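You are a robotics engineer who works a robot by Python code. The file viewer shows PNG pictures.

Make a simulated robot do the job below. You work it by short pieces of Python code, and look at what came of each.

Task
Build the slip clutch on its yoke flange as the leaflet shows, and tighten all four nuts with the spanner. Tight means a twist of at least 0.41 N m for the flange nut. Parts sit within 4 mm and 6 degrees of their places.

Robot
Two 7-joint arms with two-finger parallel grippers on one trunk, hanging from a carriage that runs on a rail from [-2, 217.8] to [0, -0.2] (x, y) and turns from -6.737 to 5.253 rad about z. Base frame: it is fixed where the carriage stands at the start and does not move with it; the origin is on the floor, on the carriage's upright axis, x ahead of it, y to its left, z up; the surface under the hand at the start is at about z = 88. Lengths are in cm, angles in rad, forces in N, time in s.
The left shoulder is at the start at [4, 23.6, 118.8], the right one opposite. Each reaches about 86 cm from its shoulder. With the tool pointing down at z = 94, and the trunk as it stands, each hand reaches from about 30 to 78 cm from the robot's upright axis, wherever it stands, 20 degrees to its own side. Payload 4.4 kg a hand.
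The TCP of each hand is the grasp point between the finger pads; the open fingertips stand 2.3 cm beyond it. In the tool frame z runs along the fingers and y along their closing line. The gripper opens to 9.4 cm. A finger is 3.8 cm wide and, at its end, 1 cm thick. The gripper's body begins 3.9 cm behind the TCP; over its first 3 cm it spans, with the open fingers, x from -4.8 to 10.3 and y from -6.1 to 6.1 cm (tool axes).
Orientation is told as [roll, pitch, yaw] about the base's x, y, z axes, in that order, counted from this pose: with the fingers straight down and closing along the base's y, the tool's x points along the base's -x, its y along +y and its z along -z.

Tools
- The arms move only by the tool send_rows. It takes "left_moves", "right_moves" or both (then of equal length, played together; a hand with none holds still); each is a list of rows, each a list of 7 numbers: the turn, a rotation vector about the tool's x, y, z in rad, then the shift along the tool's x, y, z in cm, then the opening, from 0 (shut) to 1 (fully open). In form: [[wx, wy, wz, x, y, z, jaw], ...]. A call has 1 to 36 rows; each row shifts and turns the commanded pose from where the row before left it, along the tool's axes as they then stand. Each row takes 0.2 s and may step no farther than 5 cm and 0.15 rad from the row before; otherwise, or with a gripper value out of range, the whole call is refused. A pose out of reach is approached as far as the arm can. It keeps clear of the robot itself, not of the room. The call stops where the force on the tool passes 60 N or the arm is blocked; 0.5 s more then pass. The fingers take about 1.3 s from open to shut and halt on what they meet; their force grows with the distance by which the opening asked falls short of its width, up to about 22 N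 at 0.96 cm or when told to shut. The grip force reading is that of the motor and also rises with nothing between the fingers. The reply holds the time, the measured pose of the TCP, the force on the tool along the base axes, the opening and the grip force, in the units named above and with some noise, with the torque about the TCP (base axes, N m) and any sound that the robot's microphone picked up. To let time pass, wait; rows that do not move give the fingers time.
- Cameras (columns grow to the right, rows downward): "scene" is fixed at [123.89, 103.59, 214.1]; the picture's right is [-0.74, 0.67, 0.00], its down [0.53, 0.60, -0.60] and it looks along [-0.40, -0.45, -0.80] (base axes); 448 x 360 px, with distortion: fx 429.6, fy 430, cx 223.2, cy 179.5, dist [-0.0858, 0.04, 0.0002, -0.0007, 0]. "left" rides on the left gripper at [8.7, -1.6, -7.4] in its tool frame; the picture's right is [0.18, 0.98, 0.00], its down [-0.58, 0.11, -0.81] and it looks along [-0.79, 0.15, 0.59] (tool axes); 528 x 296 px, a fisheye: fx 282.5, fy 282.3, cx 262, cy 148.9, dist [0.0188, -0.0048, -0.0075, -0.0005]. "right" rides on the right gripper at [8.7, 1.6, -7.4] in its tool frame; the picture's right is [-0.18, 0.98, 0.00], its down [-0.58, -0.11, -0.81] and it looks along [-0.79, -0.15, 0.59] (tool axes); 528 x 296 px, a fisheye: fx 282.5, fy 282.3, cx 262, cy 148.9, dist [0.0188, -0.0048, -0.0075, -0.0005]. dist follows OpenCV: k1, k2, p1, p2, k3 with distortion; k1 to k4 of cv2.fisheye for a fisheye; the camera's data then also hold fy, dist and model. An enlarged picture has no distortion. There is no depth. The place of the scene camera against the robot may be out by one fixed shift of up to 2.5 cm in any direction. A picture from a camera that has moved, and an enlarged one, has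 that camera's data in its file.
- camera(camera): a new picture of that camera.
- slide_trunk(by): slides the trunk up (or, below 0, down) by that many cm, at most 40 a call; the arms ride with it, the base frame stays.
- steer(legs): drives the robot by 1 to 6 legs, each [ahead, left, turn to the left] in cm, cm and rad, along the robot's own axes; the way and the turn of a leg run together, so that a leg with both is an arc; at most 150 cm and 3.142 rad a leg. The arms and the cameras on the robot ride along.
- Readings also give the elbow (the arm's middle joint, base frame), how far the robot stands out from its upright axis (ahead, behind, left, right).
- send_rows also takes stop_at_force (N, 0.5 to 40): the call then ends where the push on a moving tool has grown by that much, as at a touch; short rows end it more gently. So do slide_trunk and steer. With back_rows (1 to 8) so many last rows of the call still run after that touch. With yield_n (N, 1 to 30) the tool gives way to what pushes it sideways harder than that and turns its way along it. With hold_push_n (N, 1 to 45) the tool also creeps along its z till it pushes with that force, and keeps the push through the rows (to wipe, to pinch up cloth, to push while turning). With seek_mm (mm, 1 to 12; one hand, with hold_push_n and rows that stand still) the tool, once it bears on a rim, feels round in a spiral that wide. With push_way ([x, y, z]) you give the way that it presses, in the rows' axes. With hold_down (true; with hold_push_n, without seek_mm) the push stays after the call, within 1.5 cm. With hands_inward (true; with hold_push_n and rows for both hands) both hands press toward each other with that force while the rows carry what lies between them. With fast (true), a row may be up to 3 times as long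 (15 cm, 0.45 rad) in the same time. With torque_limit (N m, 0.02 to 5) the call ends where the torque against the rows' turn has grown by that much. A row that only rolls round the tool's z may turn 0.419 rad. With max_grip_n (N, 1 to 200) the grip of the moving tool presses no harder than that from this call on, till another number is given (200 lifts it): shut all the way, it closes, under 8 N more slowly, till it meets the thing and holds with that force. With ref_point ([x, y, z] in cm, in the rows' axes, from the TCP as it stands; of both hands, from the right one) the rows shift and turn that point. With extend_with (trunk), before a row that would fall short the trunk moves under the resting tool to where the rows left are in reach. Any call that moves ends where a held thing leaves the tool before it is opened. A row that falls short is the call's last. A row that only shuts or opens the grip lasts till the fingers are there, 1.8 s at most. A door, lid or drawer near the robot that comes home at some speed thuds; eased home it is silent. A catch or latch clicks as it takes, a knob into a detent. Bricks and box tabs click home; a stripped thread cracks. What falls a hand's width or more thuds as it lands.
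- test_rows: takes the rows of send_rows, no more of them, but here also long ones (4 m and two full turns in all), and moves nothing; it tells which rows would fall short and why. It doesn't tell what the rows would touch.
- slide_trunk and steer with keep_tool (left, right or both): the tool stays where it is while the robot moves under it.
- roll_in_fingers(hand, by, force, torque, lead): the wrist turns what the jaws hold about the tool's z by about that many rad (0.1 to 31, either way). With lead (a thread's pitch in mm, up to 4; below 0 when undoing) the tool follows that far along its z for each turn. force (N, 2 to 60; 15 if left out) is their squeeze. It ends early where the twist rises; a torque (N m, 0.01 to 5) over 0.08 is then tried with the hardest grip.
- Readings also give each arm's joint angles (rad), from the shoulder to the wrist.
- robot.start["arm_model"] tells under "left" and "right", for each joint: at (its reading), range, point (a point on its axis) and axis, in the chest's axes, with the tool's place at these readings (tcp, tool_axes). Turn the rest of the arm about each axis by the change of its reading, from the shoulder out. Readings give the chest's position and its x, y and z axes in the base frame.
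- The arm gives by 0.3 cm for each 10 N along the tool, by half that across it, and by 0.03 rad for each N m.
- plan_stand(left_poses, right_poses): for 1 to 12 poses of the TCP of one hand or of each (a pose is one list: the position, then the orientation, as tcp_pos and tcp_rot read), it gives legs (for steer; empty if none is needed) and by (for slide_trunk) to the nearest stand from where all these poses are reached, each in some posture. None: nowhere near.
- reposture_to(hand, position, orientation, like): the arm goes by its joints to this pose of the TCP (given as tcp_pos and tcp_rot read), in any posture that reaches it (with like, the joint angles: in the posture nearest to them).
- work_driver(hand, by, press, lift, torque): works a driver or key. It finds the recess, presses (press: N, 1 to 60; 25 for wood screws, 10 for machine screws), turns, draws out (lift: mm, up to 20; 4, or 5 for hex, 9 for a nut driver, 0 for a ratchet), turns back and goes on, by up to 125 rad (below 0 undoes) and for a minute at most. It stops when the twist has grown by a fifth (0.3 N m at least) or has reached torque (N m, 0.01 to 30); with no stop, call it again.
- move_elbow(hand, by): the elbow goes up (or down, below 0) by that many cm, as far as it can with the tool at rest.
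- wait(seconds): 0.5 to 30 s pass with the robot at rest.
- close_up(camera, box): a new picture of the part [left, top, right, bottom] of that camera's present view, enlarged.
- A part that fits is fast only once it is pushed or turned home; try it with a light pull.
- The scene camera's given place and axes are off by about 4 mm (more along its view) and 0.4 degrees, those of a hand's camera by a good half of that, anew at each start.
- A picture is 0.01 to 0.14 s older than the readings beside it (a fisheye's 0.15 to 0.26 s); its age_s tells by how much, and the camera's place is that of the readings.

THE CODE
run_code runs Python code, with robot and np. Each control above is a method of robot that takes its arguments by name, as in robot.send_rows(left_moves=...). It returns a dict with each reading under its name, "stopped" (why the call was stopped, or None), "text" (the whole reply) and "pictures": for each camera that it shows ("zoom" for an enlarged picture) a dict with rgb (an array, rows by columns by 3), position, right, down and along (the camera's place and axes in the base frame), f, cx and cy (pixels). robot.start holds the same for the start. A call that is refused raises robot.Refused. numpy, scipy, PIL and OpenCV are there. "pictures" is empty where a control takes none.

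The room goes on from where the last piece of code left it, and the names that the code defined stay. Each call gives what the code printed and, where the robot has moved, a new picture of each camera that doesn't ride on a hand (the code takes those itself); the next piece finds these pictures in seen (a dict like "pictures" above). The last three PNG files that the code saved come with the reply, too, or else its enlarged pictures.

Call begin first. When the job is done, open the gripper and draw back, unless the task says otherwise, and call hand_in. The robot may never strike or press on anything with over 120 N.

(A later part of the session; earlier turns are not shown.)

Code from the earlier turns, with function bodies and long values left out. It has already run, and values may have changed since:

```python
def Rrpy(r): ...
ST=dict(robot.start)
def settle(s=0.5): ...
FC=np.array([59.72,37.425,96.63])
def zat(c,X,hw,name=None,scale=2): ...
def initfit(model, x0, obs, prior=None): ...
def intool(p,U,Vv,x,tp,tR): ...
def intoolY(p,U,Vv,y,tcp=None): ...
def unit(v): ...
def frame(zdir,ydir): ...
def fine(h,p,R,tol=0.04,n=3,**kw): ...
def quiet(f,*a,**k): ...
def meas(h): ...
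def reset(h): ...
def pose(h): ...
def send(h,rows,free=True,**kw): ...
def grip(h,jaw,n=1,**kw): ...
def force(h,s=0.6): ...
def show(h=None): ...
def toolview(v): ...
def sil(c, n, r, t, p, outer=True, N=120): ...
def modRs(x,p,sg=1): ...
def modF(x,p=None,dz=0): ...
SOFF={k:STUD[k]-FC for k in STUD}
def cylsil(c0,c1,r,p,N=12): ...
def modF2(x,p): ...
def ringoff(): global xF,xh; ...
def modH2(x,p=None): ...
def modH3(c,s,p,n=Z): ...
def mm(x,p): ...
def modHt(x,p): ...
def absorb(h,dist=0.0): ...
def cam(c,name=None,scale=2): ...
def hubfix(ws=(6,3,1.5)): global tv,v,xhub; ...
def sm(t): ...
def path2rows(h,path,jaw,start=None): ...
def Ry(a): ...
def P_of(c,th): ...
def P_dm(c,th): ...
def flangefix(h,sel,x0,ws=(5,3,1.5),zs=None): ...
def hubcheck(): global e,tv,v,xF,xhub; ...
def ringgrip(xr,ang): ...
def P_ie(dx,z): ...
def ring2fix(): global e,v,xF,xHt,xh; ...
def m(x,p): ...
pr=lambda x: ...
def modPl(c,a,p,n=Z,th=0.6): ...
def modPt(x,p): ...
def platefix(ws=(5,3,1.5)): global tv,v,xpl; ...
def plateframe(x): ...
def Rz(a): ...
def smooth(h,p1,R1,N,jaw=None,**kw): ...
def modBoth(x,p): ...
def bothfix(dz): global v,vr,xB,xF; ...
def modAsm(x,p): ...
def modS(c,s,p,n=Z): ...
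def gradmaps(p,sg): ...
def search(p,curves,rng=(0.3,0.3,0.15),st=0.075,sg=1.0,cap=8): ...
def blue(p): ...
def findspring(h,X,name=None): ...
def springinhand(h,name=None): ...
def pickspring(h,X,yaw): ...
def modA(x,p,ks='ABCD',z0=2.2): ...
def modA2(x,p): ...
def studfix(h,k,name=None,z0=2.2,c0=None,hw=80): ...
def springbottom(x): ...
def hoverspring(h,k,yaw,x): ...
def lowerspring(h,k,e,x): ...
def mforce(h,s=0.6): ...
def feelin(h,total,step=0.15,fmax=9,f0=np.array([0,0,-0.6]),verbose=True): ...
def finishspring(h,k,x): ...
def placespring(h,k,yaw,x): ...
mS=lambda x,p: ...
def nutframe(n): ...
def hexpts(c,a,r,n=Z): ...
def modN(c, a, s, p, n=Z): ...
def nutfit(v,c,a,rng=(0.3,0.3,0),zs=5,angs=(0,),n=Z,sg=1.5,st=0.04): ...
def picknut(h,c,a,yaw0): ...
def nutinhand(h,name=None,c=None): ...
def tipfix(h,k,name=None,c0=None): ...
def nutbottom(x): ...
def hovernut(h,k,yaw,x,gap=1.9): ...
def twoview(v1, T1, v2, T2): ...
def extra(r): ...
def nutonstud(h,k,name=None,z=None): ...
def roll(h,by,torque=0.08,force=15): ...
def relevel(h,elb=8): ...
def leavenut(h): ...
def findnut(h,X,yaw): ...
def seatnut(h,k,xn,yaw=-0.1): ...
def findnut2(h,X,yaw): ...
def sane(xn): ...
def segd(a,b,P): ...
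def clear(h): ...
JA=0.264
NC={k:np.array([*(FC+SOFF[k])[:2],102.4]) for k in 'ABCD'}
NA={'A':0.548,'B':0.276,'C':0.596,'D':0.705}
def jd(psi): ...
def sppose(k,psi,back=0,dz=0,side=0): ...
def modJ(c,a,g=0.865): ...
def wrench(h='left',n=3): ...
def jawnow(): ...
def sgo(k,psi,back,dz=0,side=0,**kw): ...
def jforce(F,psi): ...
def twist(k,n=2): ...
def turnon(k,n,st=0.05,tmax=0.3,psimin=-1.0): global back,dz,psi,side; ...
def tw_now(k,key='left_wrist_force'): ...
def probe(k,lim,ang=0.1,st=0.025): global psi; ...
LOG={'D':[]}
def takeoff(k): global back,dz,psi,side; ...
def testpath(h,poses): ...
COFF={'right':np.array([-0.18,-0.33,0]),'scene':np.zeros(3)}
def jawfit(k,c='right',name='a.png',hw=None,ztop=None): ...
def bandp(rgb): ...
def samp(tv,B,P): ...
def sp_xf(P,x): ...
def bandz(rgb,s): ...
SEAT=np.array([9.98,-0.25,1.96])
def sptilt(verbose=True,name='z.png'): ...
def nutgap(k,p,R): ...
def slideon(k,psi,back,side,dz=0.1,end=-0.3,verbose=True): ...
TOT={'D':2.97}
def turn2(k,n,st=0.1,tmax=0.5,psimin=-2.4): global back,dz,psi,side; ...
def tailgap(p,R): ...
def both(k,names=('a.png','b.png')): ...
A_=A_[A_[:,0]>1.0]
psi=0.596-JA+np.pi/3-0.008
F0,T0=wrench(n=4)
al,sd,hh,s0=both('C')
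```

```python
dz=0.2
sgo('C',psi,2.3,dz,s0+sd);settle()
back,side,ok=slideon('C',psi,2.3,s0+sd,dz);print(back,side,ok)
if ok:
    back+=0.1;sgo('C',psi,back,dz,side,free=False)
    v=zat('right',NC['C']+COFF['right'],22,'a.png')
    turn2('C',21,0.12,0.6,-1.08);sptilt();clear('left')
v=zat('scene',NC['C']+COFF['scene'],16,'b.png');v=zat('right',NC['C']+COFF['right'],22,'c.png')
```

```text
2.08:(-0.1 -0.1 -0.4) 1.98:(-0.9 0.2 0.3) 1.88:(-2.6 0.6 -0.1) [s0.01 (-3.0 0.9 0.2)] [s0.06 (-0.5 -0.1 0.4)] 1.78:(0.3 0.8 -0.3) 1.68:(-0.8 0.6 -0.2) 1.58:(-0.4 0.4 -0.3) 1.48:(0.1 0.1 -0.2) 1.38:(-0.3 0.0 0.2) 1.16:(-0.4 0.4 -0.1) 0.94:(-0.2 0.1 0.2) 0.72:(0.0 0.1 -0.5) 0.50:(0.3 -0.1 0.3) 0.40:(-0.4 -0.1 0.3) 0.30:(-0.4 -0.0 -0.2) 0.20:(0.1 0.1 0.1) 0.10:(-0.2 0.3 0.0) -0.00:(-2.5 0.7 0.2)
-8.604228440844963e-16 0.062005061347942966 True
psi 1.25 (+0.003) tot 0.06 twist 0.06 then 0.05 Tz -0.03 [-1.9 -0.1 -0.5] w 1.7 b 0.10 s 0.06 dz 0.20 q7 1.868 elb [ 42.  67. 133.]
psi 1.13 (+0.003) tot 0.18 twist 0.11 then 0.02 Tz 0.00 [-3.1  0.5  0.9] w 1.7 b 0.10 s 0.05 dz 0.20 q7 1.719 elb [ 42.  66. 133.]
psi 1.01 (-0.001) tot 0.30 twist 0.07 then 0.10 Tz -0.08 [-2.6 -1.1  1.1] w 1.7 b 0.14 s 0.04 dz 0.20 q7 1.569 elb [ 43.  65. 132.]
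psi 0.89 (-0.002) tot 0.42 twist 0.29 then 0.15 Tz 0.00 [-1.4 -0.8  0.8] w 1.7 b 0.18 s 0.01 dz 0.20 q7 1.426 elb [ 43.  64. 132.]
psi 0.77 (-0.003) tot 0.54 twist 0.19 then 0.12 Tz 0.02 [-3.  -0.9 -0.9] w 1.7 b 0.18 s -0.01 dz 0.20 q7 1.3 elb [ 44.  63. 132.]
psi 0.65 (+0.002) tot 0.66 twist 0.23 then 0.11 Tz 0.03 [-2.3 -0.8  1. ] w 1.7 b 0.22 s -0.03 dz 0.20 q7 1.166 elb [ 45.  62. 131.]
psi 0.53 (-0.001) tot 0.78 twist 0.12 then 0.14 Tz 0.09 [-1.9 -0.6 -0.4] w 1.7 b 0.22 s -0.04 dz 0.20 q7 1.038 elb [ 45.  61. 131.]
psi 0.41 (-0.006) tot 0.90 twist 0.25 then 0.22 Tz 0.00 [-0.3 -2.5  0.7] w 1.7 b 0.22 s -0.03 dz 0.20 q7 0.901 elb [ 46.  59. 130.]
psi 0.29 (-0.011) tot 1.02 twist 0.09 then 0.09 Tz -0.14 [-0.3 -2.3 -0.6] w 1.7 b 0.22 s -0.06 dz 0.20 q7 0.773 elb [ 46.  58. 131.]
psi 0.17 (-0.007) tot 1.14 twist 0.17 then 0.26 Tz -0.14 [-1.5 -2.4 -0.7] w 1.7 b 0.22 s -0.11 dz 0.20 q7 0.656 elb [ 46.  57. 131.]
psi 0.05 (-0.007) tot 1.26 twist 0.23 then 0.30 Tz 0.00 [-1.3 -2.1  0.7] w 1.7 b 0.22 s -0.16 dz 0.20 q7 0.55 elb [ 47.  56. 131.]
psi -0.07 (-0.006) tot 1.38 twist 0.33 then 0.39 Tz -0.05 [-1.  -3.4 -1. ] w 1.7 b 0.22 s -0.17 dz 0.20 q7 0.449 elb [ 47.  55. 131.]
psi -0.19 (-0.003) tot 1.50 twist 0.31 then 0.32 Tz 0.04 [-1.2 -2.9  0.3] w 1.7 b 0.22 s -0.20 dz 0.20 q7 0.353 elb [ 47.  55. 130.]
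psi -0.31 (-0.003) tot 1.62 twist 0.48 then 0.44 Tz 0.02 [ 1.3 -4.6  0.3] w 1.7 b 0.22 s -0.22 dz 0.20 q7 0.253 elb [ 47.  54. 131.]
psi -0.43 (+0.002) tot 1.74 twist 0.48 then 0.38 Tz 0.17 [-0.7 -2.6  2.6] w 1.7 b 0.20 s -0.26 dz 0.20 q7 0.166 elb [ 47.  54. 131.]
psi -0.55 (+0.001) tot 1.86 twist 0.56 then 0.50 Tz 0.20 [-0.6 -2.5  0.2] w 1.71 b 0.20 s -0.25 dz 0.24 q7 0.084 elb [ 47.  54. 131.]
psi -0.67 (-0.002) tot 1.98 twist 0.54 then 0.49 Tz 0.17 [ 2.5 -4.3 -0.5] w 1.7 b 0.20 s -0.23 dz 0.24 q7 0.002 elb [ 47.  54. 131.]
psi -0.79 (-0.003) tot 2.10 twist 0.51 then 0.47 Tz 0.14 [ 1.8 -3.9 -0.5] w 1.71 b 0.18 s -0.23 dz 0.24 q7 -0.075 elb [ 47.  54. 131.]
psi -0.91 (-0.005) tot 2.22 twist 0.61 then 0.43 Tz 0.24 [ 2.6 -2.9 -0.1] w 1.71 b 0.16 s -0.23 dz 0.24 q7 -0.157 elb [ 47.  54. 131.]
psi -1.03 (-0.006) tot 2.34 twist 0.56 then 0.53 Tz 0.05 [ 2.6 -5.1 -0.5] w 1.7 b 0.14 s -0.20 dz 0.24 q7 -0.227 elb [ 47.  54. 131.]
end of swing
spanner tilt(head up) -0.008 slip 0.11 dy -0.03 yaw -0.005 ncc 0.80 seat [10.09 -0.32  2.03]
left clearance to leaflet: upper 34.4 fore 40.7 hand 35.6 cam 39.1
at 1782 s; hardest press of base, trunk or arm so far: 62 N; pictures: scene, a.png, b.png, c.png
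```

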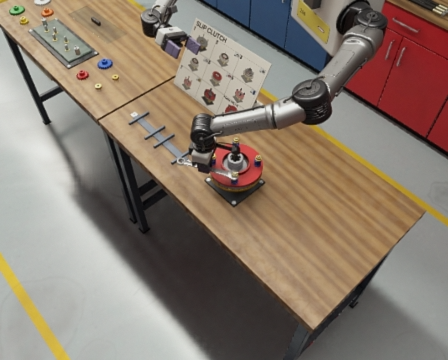

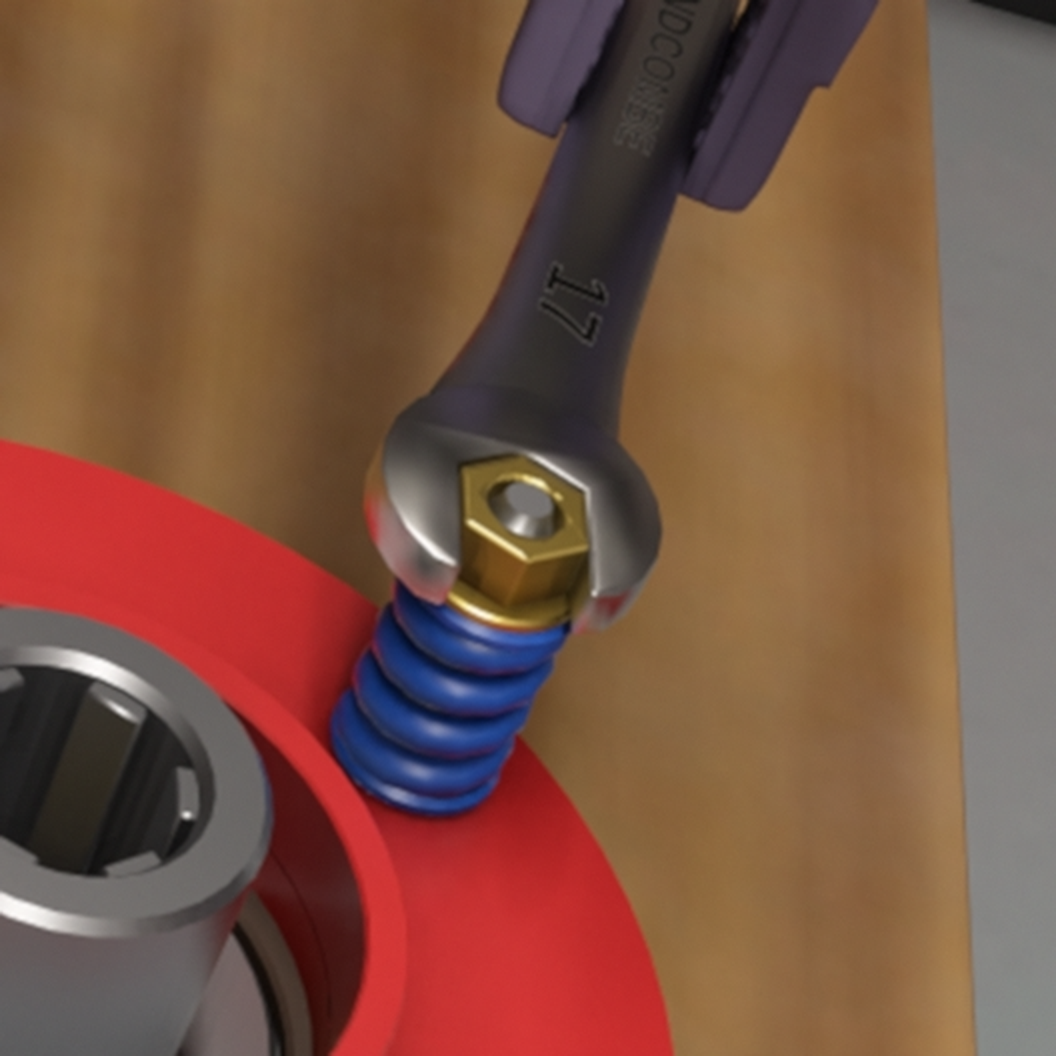

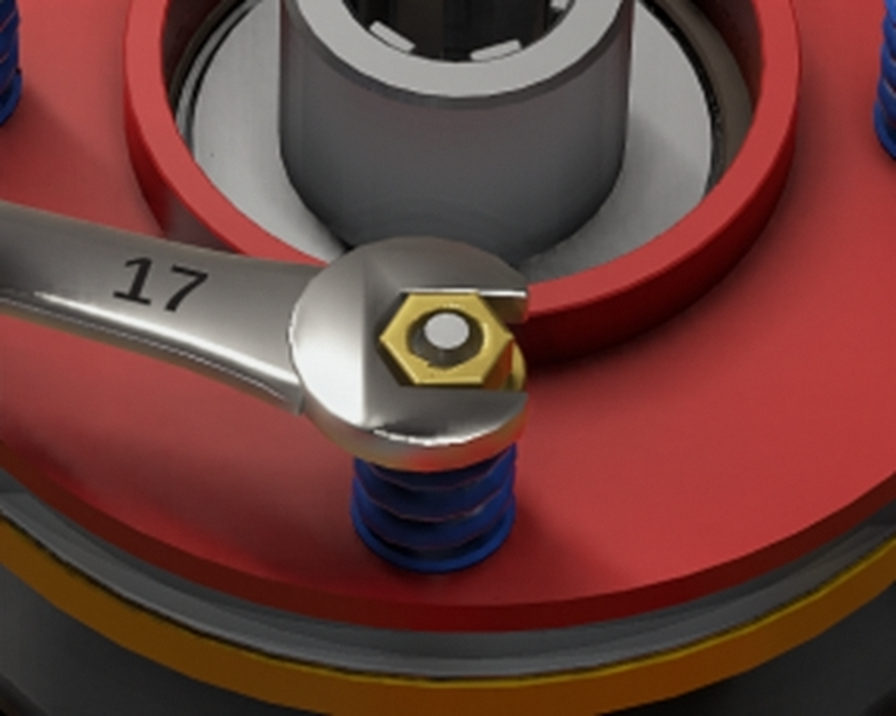

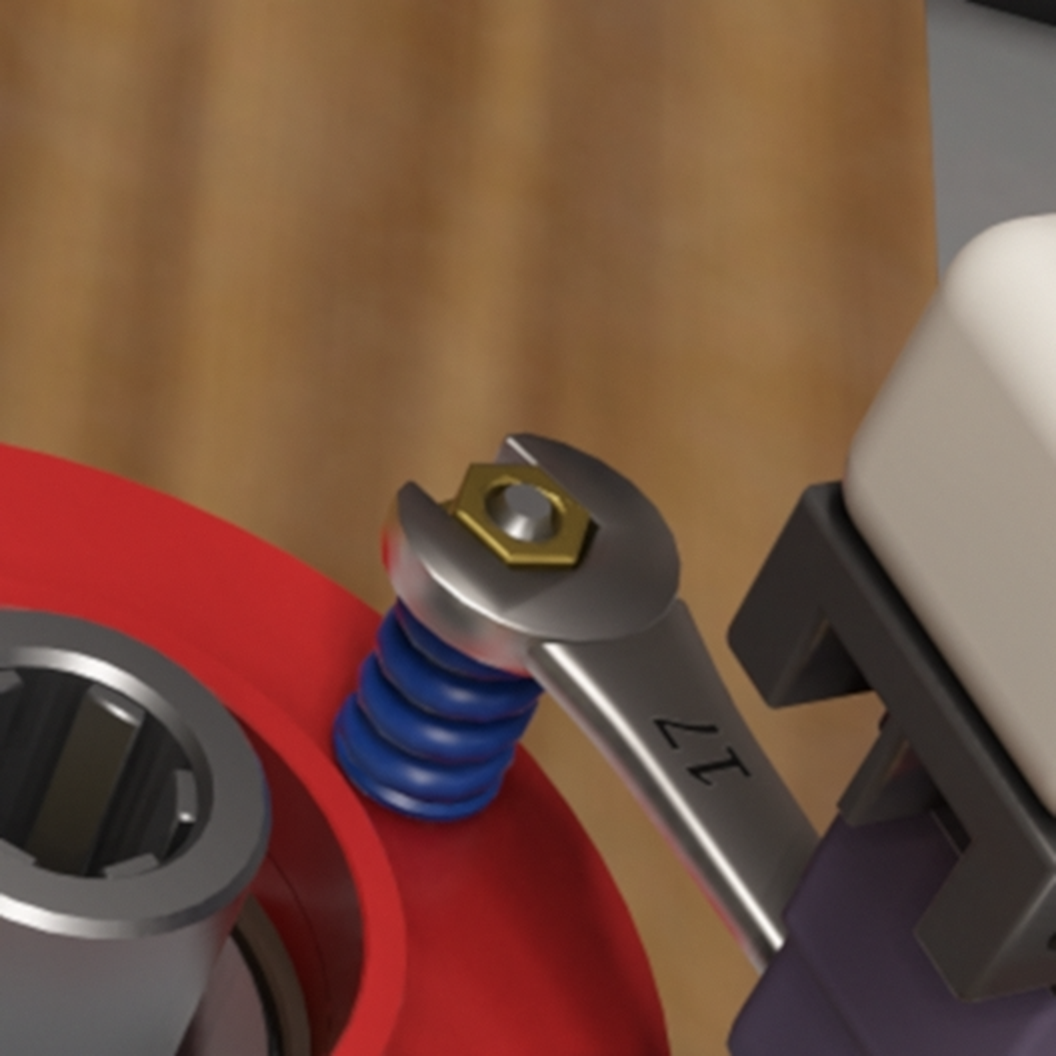

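```python
A_=np.array(LOG['C']);print(np.polyval(np.polyfit(A_[:,0],A_[:,1],1),A_[-1,0]))
NA['C']=(psi+JA+0.06)%(np.pi/3)
takeoff('C');sptilt()
NC['D']=np.array([*(FC+SOFF['D'])[:2],102.4]);print(NA)
psi=NA['D']-JA-np.pi/3-0.008
smooth('left',*sppose('D',psi,2.6,5.0),22);settle();show('left')
smooth('left',*sppose('D',psi,2.6,0.8),12);settle();sgo('D',psi,2.4,0.15);F0,T0=wrench(n=4);print(F0,T0);show('left')
al,sd,hh,s0=both('D')
```

```text
0.5784442919844591
unloaded 0.11 [-0.3 -1.   1.3]
   side -0.33 twist 0.05 [-0.1  0.9 -0. ]
   back 0.4 twist 0.05 [0.6 1.2 0.2]
   back 0.8 twist 0.02 [-0.2  0.8  0.2]
   back 1.6 twist 0.08 [-0.2  0.3  0.2]
   back 2.2 twist 0.01 [ 0.2 -0.2 -0.1]
left pos [ 73.29  32.76 109.33] cmd [ 73.29  32.97 109.35] rot [-0.    -0.004 -0.994] F [0.6, 0.3, -1.5] T [-0.02, 0.0, 0.01] w 1.7 gf 22.5 
    q [1.541, 0.524, -1.834, 0.974, 1.709, -1.323, -0.262] elb [47.55, 51.94, 133.05] t 1793.1 chestz 134.89 
spanner tilt(head up) 0.001 slip 0.11 dy -0.02 yaw -0.001 ncc 0.77 seat [10.09 -0.28  1.95]
{'A': 0.35659265358978987, 'B': 0.4477902047863922, 'C': 0.34239510239319504, 'D': 0.8625926535897925}
left pos [ 76.97  27.15 109.41] cmd [ 76.96  27.25 109.39] rot [ 0.001 -0.002 -0.461] F [-0.1, -0.1, -1.3] T [-0.02, -0.01, 0.0] w 1.7 gf 21.5 
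    q [1.478, 0.211, -1.775, 0.424, 1.738, -1.396, 0.045] elb [47.27, 40.05, 130.87] t 1798.4 chestz 134.89 
[ 0.143 -0.053 -1.433] [-0.028 -0.033  0.005]
left pos [ 76.53  27.25 104.51] cmd [ 76.69  27.34 104.51] rot [ 0.    -0.001 -0.461] F [-0.9, -0.2, -1.3] T [-0.02, -0.01, 0.02] w 1.7 gf 21.9 
    q [1.398, 0.147, -1.777, 0.283, 1.747, -1.342, -0.028] elb [46.21, 38.12, 127.47] t 1804.5 chestz 134.65 
right vision: along 2.24 side -0.324  nut corner 0.880 jaw 0.892 | arm: along 2.36 side -0.026 dz 0.15 [-0.15 -0.25]
scene vision: along 2.38 side 0.110  nut corner 0.864 jaw 0.849 | arm: along 2.36 side -0.026 dz 0.15 [-1.29 -0.71]
along 2.29 side -0.069 jaw top above nut top -0.04 res [-0.  0.  0. -0.]
at 1804 s; hardest press of base, trunk or arm so far: 62 N; pictures: scene, a.png, b.png
```

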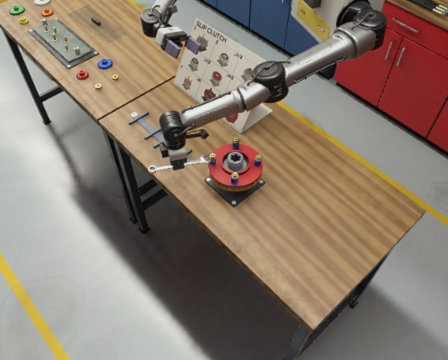

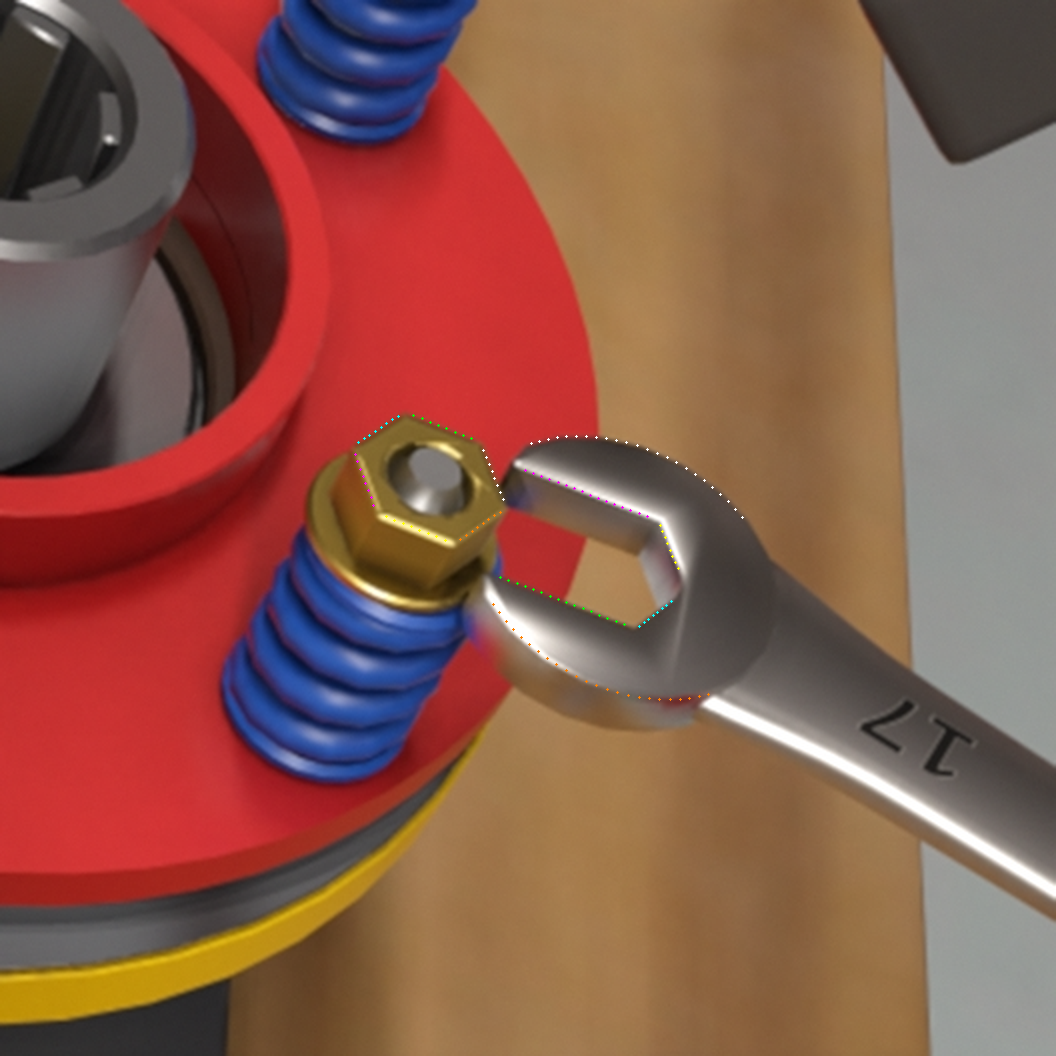

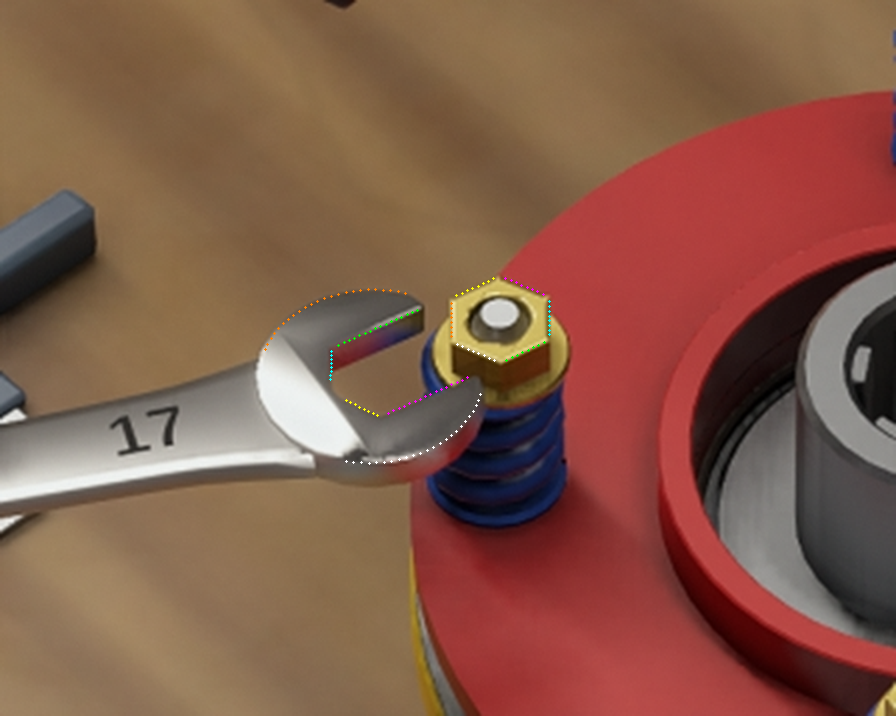

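```python
dz=0.24
sgo('D',psi,2.3,dz,s0+sd);settle()
back,side,ok=slideon('D',psi,2.3,s0+sd,dz);print(back,side,ok)
if ok:
    back+=0.12;side+=0.06;sgo('D',psi,back,dz,side,free=False)
    LOG['D']=[];TOT['D']-=0.06;turn2('D',3,0.085,0.7,-2.0);sptilt()
v=zat('scene',NC['D']+COFF['scene'],16,'b.png')
```

```text
2.08:(-0.3 -0.1 0.0) 1.98:(0.4 0.2 -0.0) 1.88:(0.1 -0.2 0.1) 1.78:(-0.2 0.1 0.2) 1.68:(0.1 0.3 0.3) 1.58:(-0.0 0.8 0.3) 1.48:(-0.2 1.3 0.0) [s0.01 (-0.0 0.4 0.4)] [s0.06 (0.1 0.1 -0.2)] 1.38:(0.5 0.1 0.3) 1.16:(0.3 -1.1 -0.2) 0.94:(0.4 -0.0 0.3) 0.72:(0.1 -1.4 0.1) [s0.01 (-0.2 -1.3 -0.5)] [s-0.04 (-0.1 -0.9 -0.0)] [s-0.09 (0.4 -0.1 0.2)] 0.50:(0.2 -0.4 0.1) 0.40:(0.3 -0.3 0.1) 0.30:(-0.0 -0.5 0.3) 0.20:(0.0 0.0 -0.3) 0.10:(-2.3 -0.3 0.4)
0.09999999999999915 -0.09321820178729939 True
psi -0.54 (+0.008) tot 3.00 twist 0.47 then 0.35 Tz 0.30 [-0.7 -1.6 -1.5] w 1.71 b 0.22 s -0.03 dz 0.24 q7 0.14 elb [ 48.  44. 129.]
psi -0.63 (+0.006) tot 3.08 twist 0.53 then 0.41 Tz 0.27 [ 1.3 -2.5 -0.7] w 1.71 b 0.22 s 0.01 dz 0.24 q7 0.068 elb [ 47.  44. 129.]
psi -0.71 (+0.038) tot 3.17 twist 2.35 then 2.29 Tz 0.91 [ -2.6 -13.5  -2.4] w 1.86 b 0.20 s 0.04 dz 0.24 q7 0.033 elb [ 47.  44. 129.]
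spanner tilt(head up) -0.011 slip 0.09 dy -0.07 yaw -0.052 ncc 0.55 seat [10.04 -0.78  2.06]
at 1831 s; hardest press of base, trunk or arm so far: 62 N; pictures: scene, b.png
```

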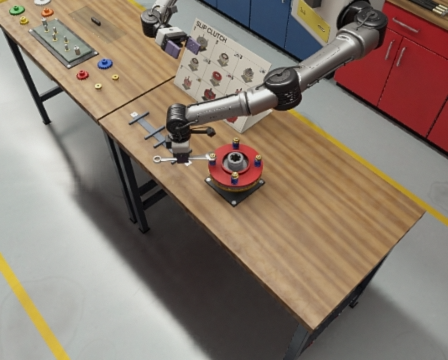

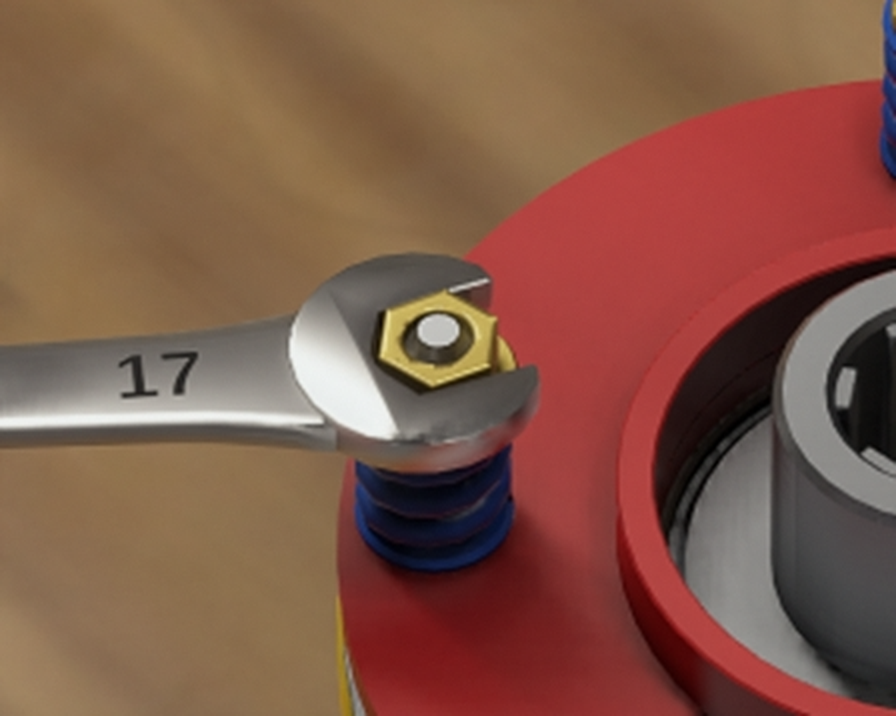

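```python
print(extra({'text':ST['text']}))
for ps in (psi+0.04,psi+0.07):
    r=sgo('D',ps,back,dz,side-0.03,free=False);print(extra(r));t,F,Tq=twist('D',1);print('psi %.3f twist %.2f'%(ps,t),np.round(jforce(F,ps),1),ST['left_width'])
psi=ps;side-=0.03
sptilt()
v=zat('right',NC['D']+COFF['right'],20,'a.png')
```

```text
['time_s: 1831.1', 'hardest press of base, trunk or arm so far: 62 N', 'stops so far: 1']
['time_s: 1831.5', "left joints allow a turn about the tool's z of: [2.967, -2.967]", 'hardest press of base, trunk or arm so far: 62 N', 'stops so far: 1']
psi -0.672 twist 1.53 [-1.7 -7.2 -0.4] 1.75
['time_s: 1832.7', "left joints allow a turn about the tool's z of: [2.967, -2.967]", 'hardest press of base, trunk or arm so far: 62 N', 'stops so far: 1']
psi -0.642 twist 0.79 [ 0.6 -4.4  0.4] 1.7
spanner tilt(head up) -0.016 slip 0.14 dy -0.03 yaw -0.009 ncc 0.61 seat [10.12 -0.36  2.1 ]
at 1833 s; hardest press of base, trunk or arm so far: 62 N; pictures: scene, a.png
```

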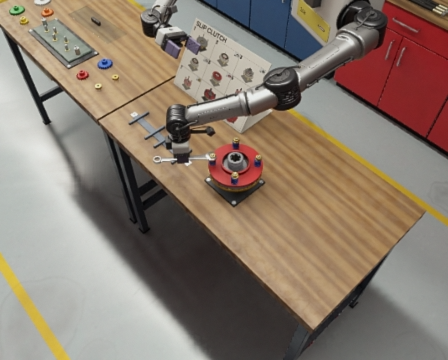

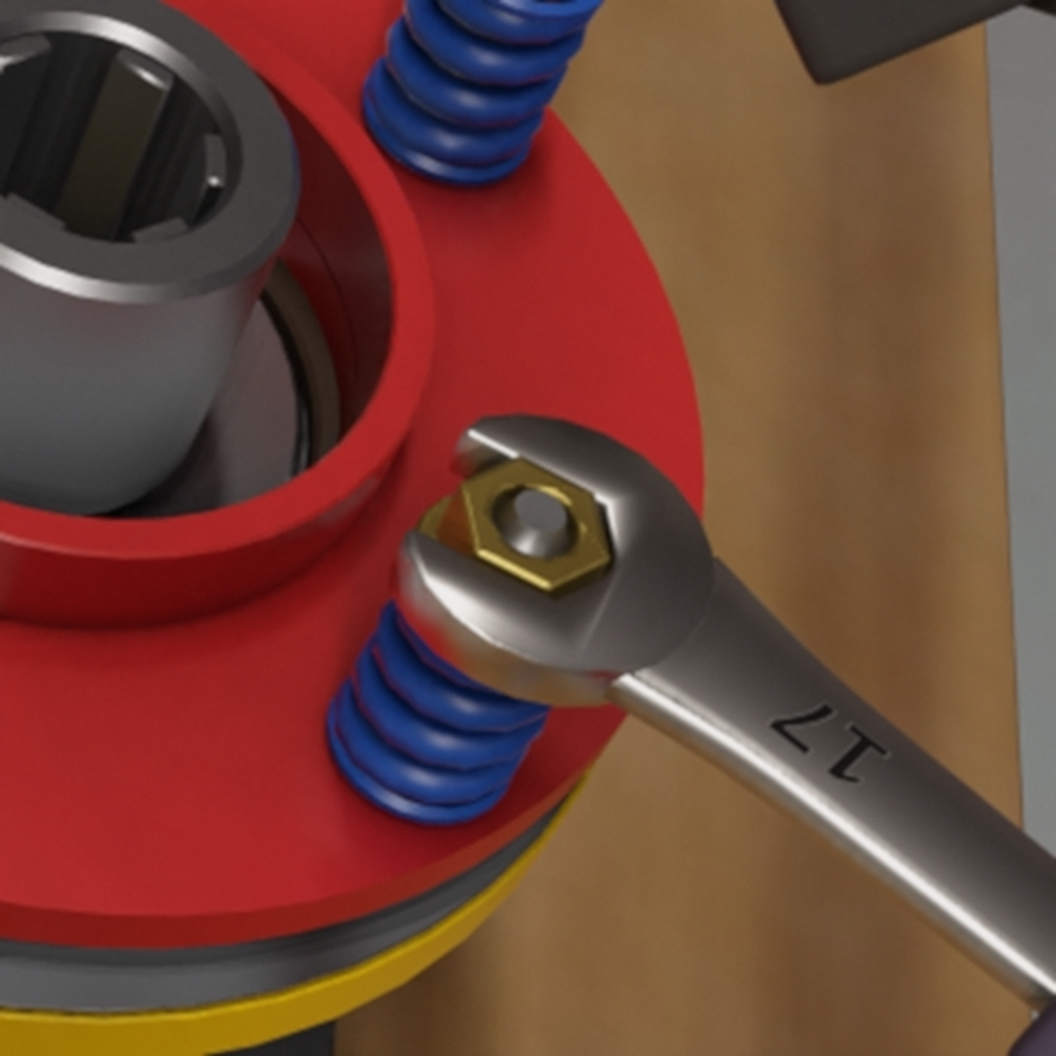

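```python
takeoff('D');x,seat,_=sptilt()
def approach(k,ps,dz0=0.22):
    global psi,F0,T0,dz
    psi=ps;smooth('left',*sppose(k,psi,2.6,5.0),26);settle()
    print('gaps',round(nutgap(k,*sppose(k,psi,2.6)),1),round(tailgap(*sppose(k,psi,2.6)),1))
    smooth('left',*sppose(k,psi,2.6,0.9),12);settle();sgo(k,psi,2.4,dz0);F0,T0=wrench(n=5);dz=dz0;show('left');clear('left')
SEAT[0]=10.1
smooth('left',[58,40,111],Rrpy([0,0,-1.8]),26)
approach('B',NA['B']-JA-np.pi-0.008)
al,sd,hh,s0=both('B')
```

```text
unloaded 0.03 [ 0.1 -0.1  1.1]
   back 0.5 twist 0.03 [0.6 0.3 0.6]
   back 0.9 twist -0.02 [ 0.3 -0.2  0.7]
   back 1.6 twist -0.00 [ 0.1 -0.2  0.6]
   back 2.2 twist -0.01 [0.  0.1 0. ]
left pos [ 76.19  25.74 109.41] cmd [ 76.41  25.69 109.37] rot [ 0.003  0.003 -0.596] F [0.1, 0.3, -2.4] T [-0.01, -0.02, 0.01] w 1.72 gf 22.8 
    q [1.518, 0.208, -1.899, 0.485, 1.847, -1.372, -0.04] elb [47.39, 40.03, 131.51] t 1843.4 chestz 134.2 
spanner tilt(head up) -0.003 slip 0.14 dy -0.03 yaw -0.003 ncc 0.59 seat [10.12 -0.31  1.98]
gaps 6.4 15.9
left pos [ 42.09  39.79 104.63] cmd [ 42.13  39.78 104.59] rot [-0.003  0.002 -2.964] F [-0.5, 0.1, -1.3] T [0.01, 0.0, -0.01] w 1.72 gf 22.1 
    q [1.506, 1.058, -1.998, 2.274, 1.22, -1.234, -1.384] elb [39.4, 69.92, 132.64] t 1861.5 chestz 135.35 
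left clearance to leaflet: upper 37.2 fore 25.0 hand 20.6 cam 28.9
right vision: along 2.53 side 0.381  nut corner 0.464 jaw 0.428 | arm: along 2.41 side -0.026 dz 0.23 [-0.29 -0.19]
scene vision: along 2.21 side -0.208  nut corner 0.450 jaw 0.473 | arm: along 2.41 side -0.026 dz 0.23 [-1.31 -0.55]
along 2.42 side -0.073 jaw top above nut top -0.05 res [ 0.06 -0.06 -0.06  0.06]
at 1861 s; hardest press of base, trunk or arm so far: 62 N; pictures: scene, a.png, b.png
```

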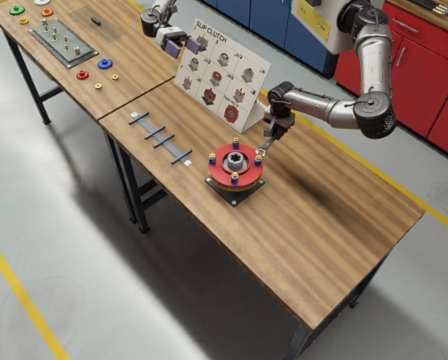

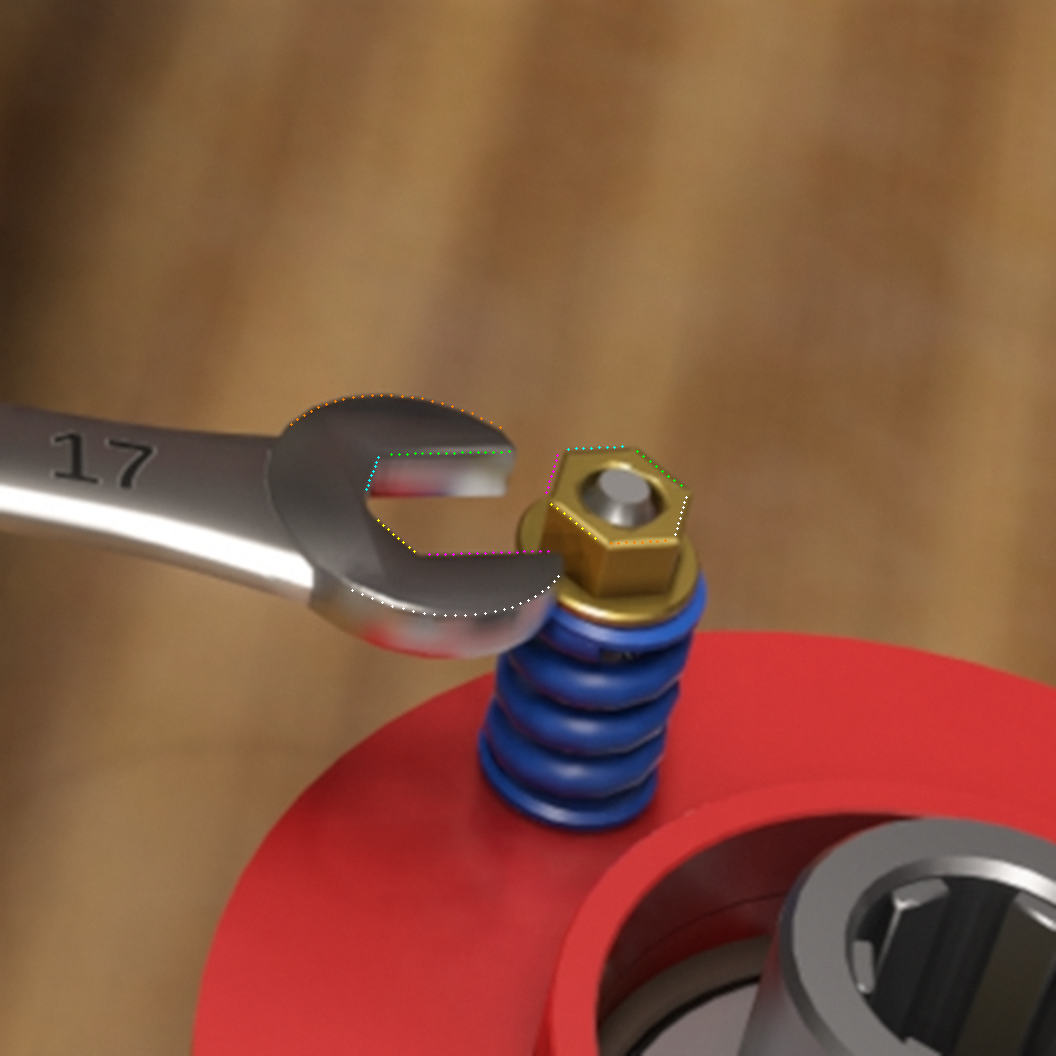

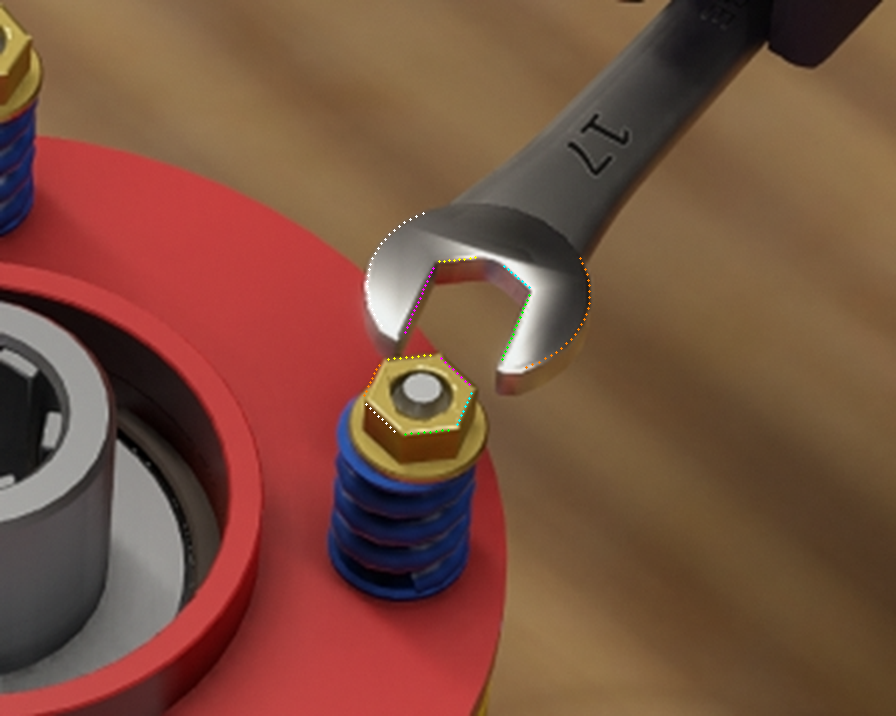

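```python
def finish(k,psimin,st=0.03,tstop=0.8):
    global psi,back,side,dz
    out=[];done=False
    while psi-st>=psimin:
        p_,R_=sppose(k,psi-st,back,dz,side)
        if nutgap(k,p_,R_)<0.7 or tailgap(p_,R_)<1.8: print('no room');break
        psi-=st;TOT[k]+=st;r=sgo(k,psi,back,dz,side,free=False);t=tw_now(k);Tz=ST['left_torque'][2]-T0[2];f=jforce(np.array(ST['left_wrist_force'])-F0,psi);out.append('%.2f:%.2f'%(TOT[k],t))
        if r['stopped']: break
        if t>tstop-0.08:
            t2,F,Tq=twist(k,1);out.append('(%.2f)'%t2)
            if t2>tstop or t>tstop+0.25: done=True;print([l for l in extra(r) if 'joints' not in l]);break
        side+=np.clip(0.1*(Tz-0.25*t),-0.02,0.02)
        if f[0]<-4.5: back+=0.02
        if f[0]>1 and back>0.1: back-=0.01
    print(' '.join(out));print('done',done,'psi %.3f back %.2f side %.2f'%(psi,back,side),ST['left_width'])
    if done:
        psi+=0.02;sgo(k,psi,back,dz,side,free=False)
    return done
dz=0.27
sgo('B',psi,2.3,dz,s0+sd);settle()
back,side,ok=slideon('B',psi,2.3,s0+sd,dz);print(back,side,ok)
if ok:
    back+=0.12;side+=0.06;sgo('B',psi,back,dz,side,free=False);TOT['B']-=0.06
    done=finish('B',-4.05);sptilt()
v=zat('right',NC['B']+COFF['right'],20,'a.png')
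```

```text
2.08:(-0.5 0.2 -0.2) 1.98:(0.2 -0.0 -0.2) 1.88:(-0.3 0.3 -0.1) 1.78:(0.3 0.4 -0.1) 1.68:(-0.1 0.8 -0.3) 1.58:(-0.0 0.3 0.1) 1.48:(-0.2 0.5 -0.2) 1.38:(-0.2 -0.1 -0.1) 1.16:(0.0 0.9 -0.2) 0.94:(-0.5 2.3 0.6) [s0.00 (-0.5 1.2 -0.4)] [s0.05 (-0.1 0.3 -0.0)] 0.72:(-0.5 -1.8 0.1) [s0.00 (-0.0 0.0 -0.3)] 0.50:(0.1 -0.5 -0.5) 0.40:(-0.6 -1.1 -0.5) 0.30:(0.3 -0.2 0.3) 0.20:(-0.2 -0.7 -0.3) 0.10:(-1.2 -0.8 0.2) -0.00:(-3.4 0.8 0.0)
-8.604228440844963e-16 0.0033052637623228534 True
['time_s: 1892.0', 'hardest press of base, trunk or arm so far: 62 N', 'stops so far: 1']
1.89:-0.11 1.92:0.36 1.95:0.37 1.98:0.45 2.01:0.33 2.04:0.34 2.07:0.34 2.10:0.37 2.13:0.55 2.16:0.47 2.19:0.40 2.22:0.38 2.25:0.49 2.28:0.47 2.31:0.68 2.34:1.58 (1.71)
done True psi -3.446 back 0.12 side -0.01 1.76
spanner tilt(head up) -0.001 slip 0.14 dy 0.02 yaw -0.001 ncc 0.58 seat [10.12 -0.24  1.97]
at 1893 s; hardest press of base, trunk or arm so far: 62 N; pictures: scene, a.png
```

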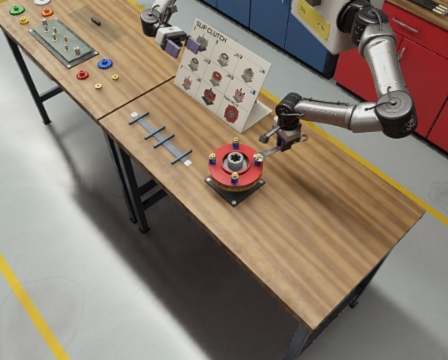

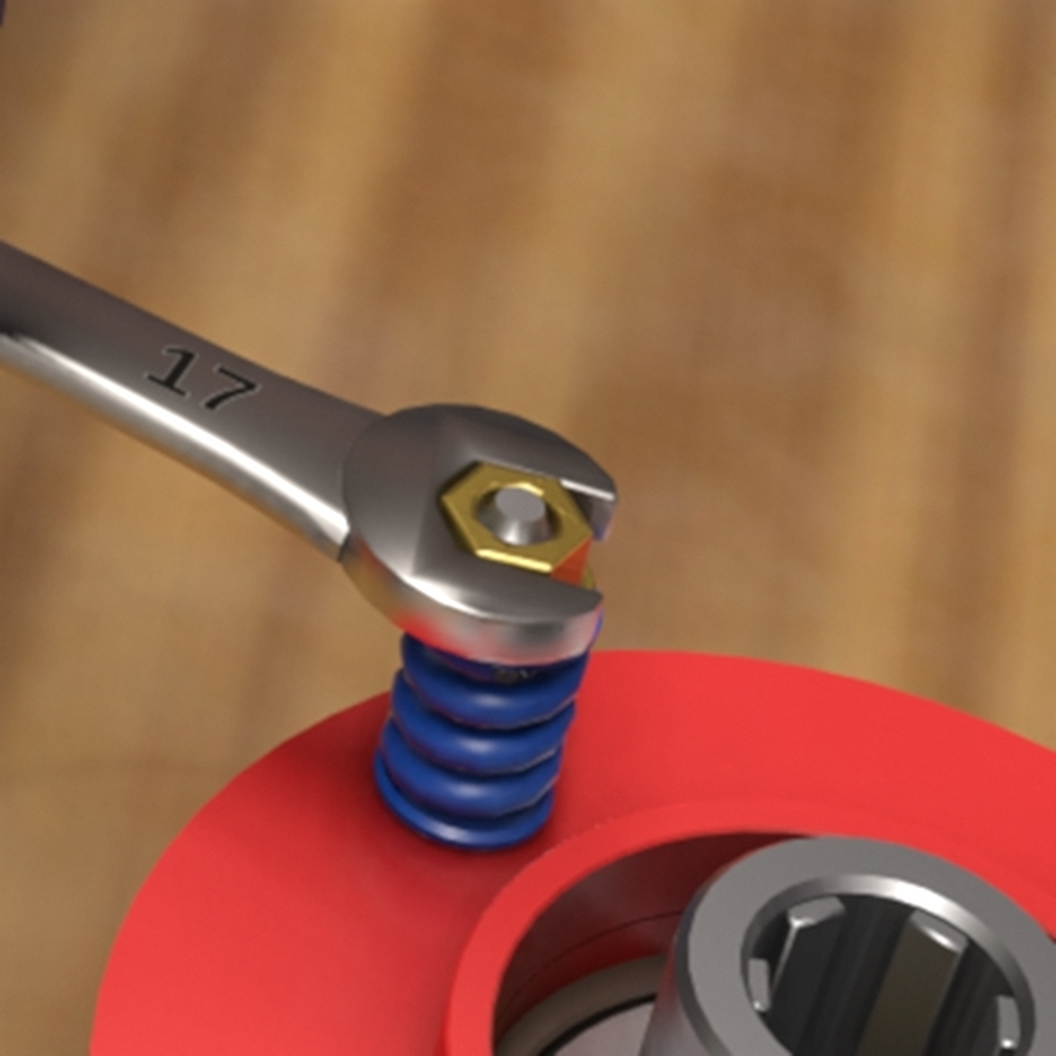

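```python
NA['B']=(psi+0.03+JA+0.06)%(np.pi/3)
takeoff('B');sptilt()
smooth('left',[54,30,111],Rrpy([0,0,-2.0]),24)
approach('A',NA['A']-JA-np.pi/3-0.008,0.26);print(psi)
al,sd,hh,s0=both('A')
```

```text
unloaded 0.03 [-0.9  0.  -0.4]
   back 0.4 twist -0.05 [ 0.3 -0.2 -0. ]
   back 0.8 twist -0.01 [-0.1 -0.2 -0.3]
   back 1.6 twist 0.01 [-0.2 -1.2 -0.1]
   back 2.2 twist 0.04 [-0.4 -0.3  0.2]
left pos [ 41.53  44.83 109.38] cmd [ 41.46  44.83 109.36] rot [0.003 0.001 2.905] F [-0.4, -0.5, -1.9] T [0.02, 0.03, -0.02] w 1.69 gf 22.1 
    q [1.588, 1.262, -1.96, 2.363, 1.306, -1.306, -1.946] elb [34.11, 75.56, 134.73] t 1902.6 chestz 135.76 
spanner tilt(head up) -0.002 slip 0.15 dy -0.02 yaw 0.002 ncc 0.55 seat [10.13 -0.25  1.98]
gaps 4.8 23.4
left pos [ 62.15  22.2  104.64] cmd [ 62.15  22.22 104.62] rot [-0.001 -0.001 -0.959] F [0.5, -0.9, -0.4] T [-0.02, -0.01, 0.02] w 1.69 gf 21.4 
    q [1.415, 0.471, -1.763, 1.326, 1.497, -1.283, 0.22] elb [47.43, 49.78, 129.98] t 1920.4 chestz 136.31 
left clearance to leaflet: upper 33.2 fore 32.6 hand 25.7 cam 26.4
-0.9626048976068078
right vision: along 2.62 side -0.137  nut corner 0.352 jaw 0.401 | arm: along 2.40 side -0.024 dz 0.26 [-0.45 -0.47]
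scene vision: along 2.46 side 0.353  nut corner 0.357 jaw 0.319 | arm: along 2.40 side -0.024 dz 0.26 [-1.3  -0.65]
along 2.46 side 0.092 jaw top above nut top 0.02 res [-0.01 -0.    0.01  0.  ]
at 1920 s; hardest press of base, trunk or arm so far: 62 N; pictures: scene, a.png, b.png
```

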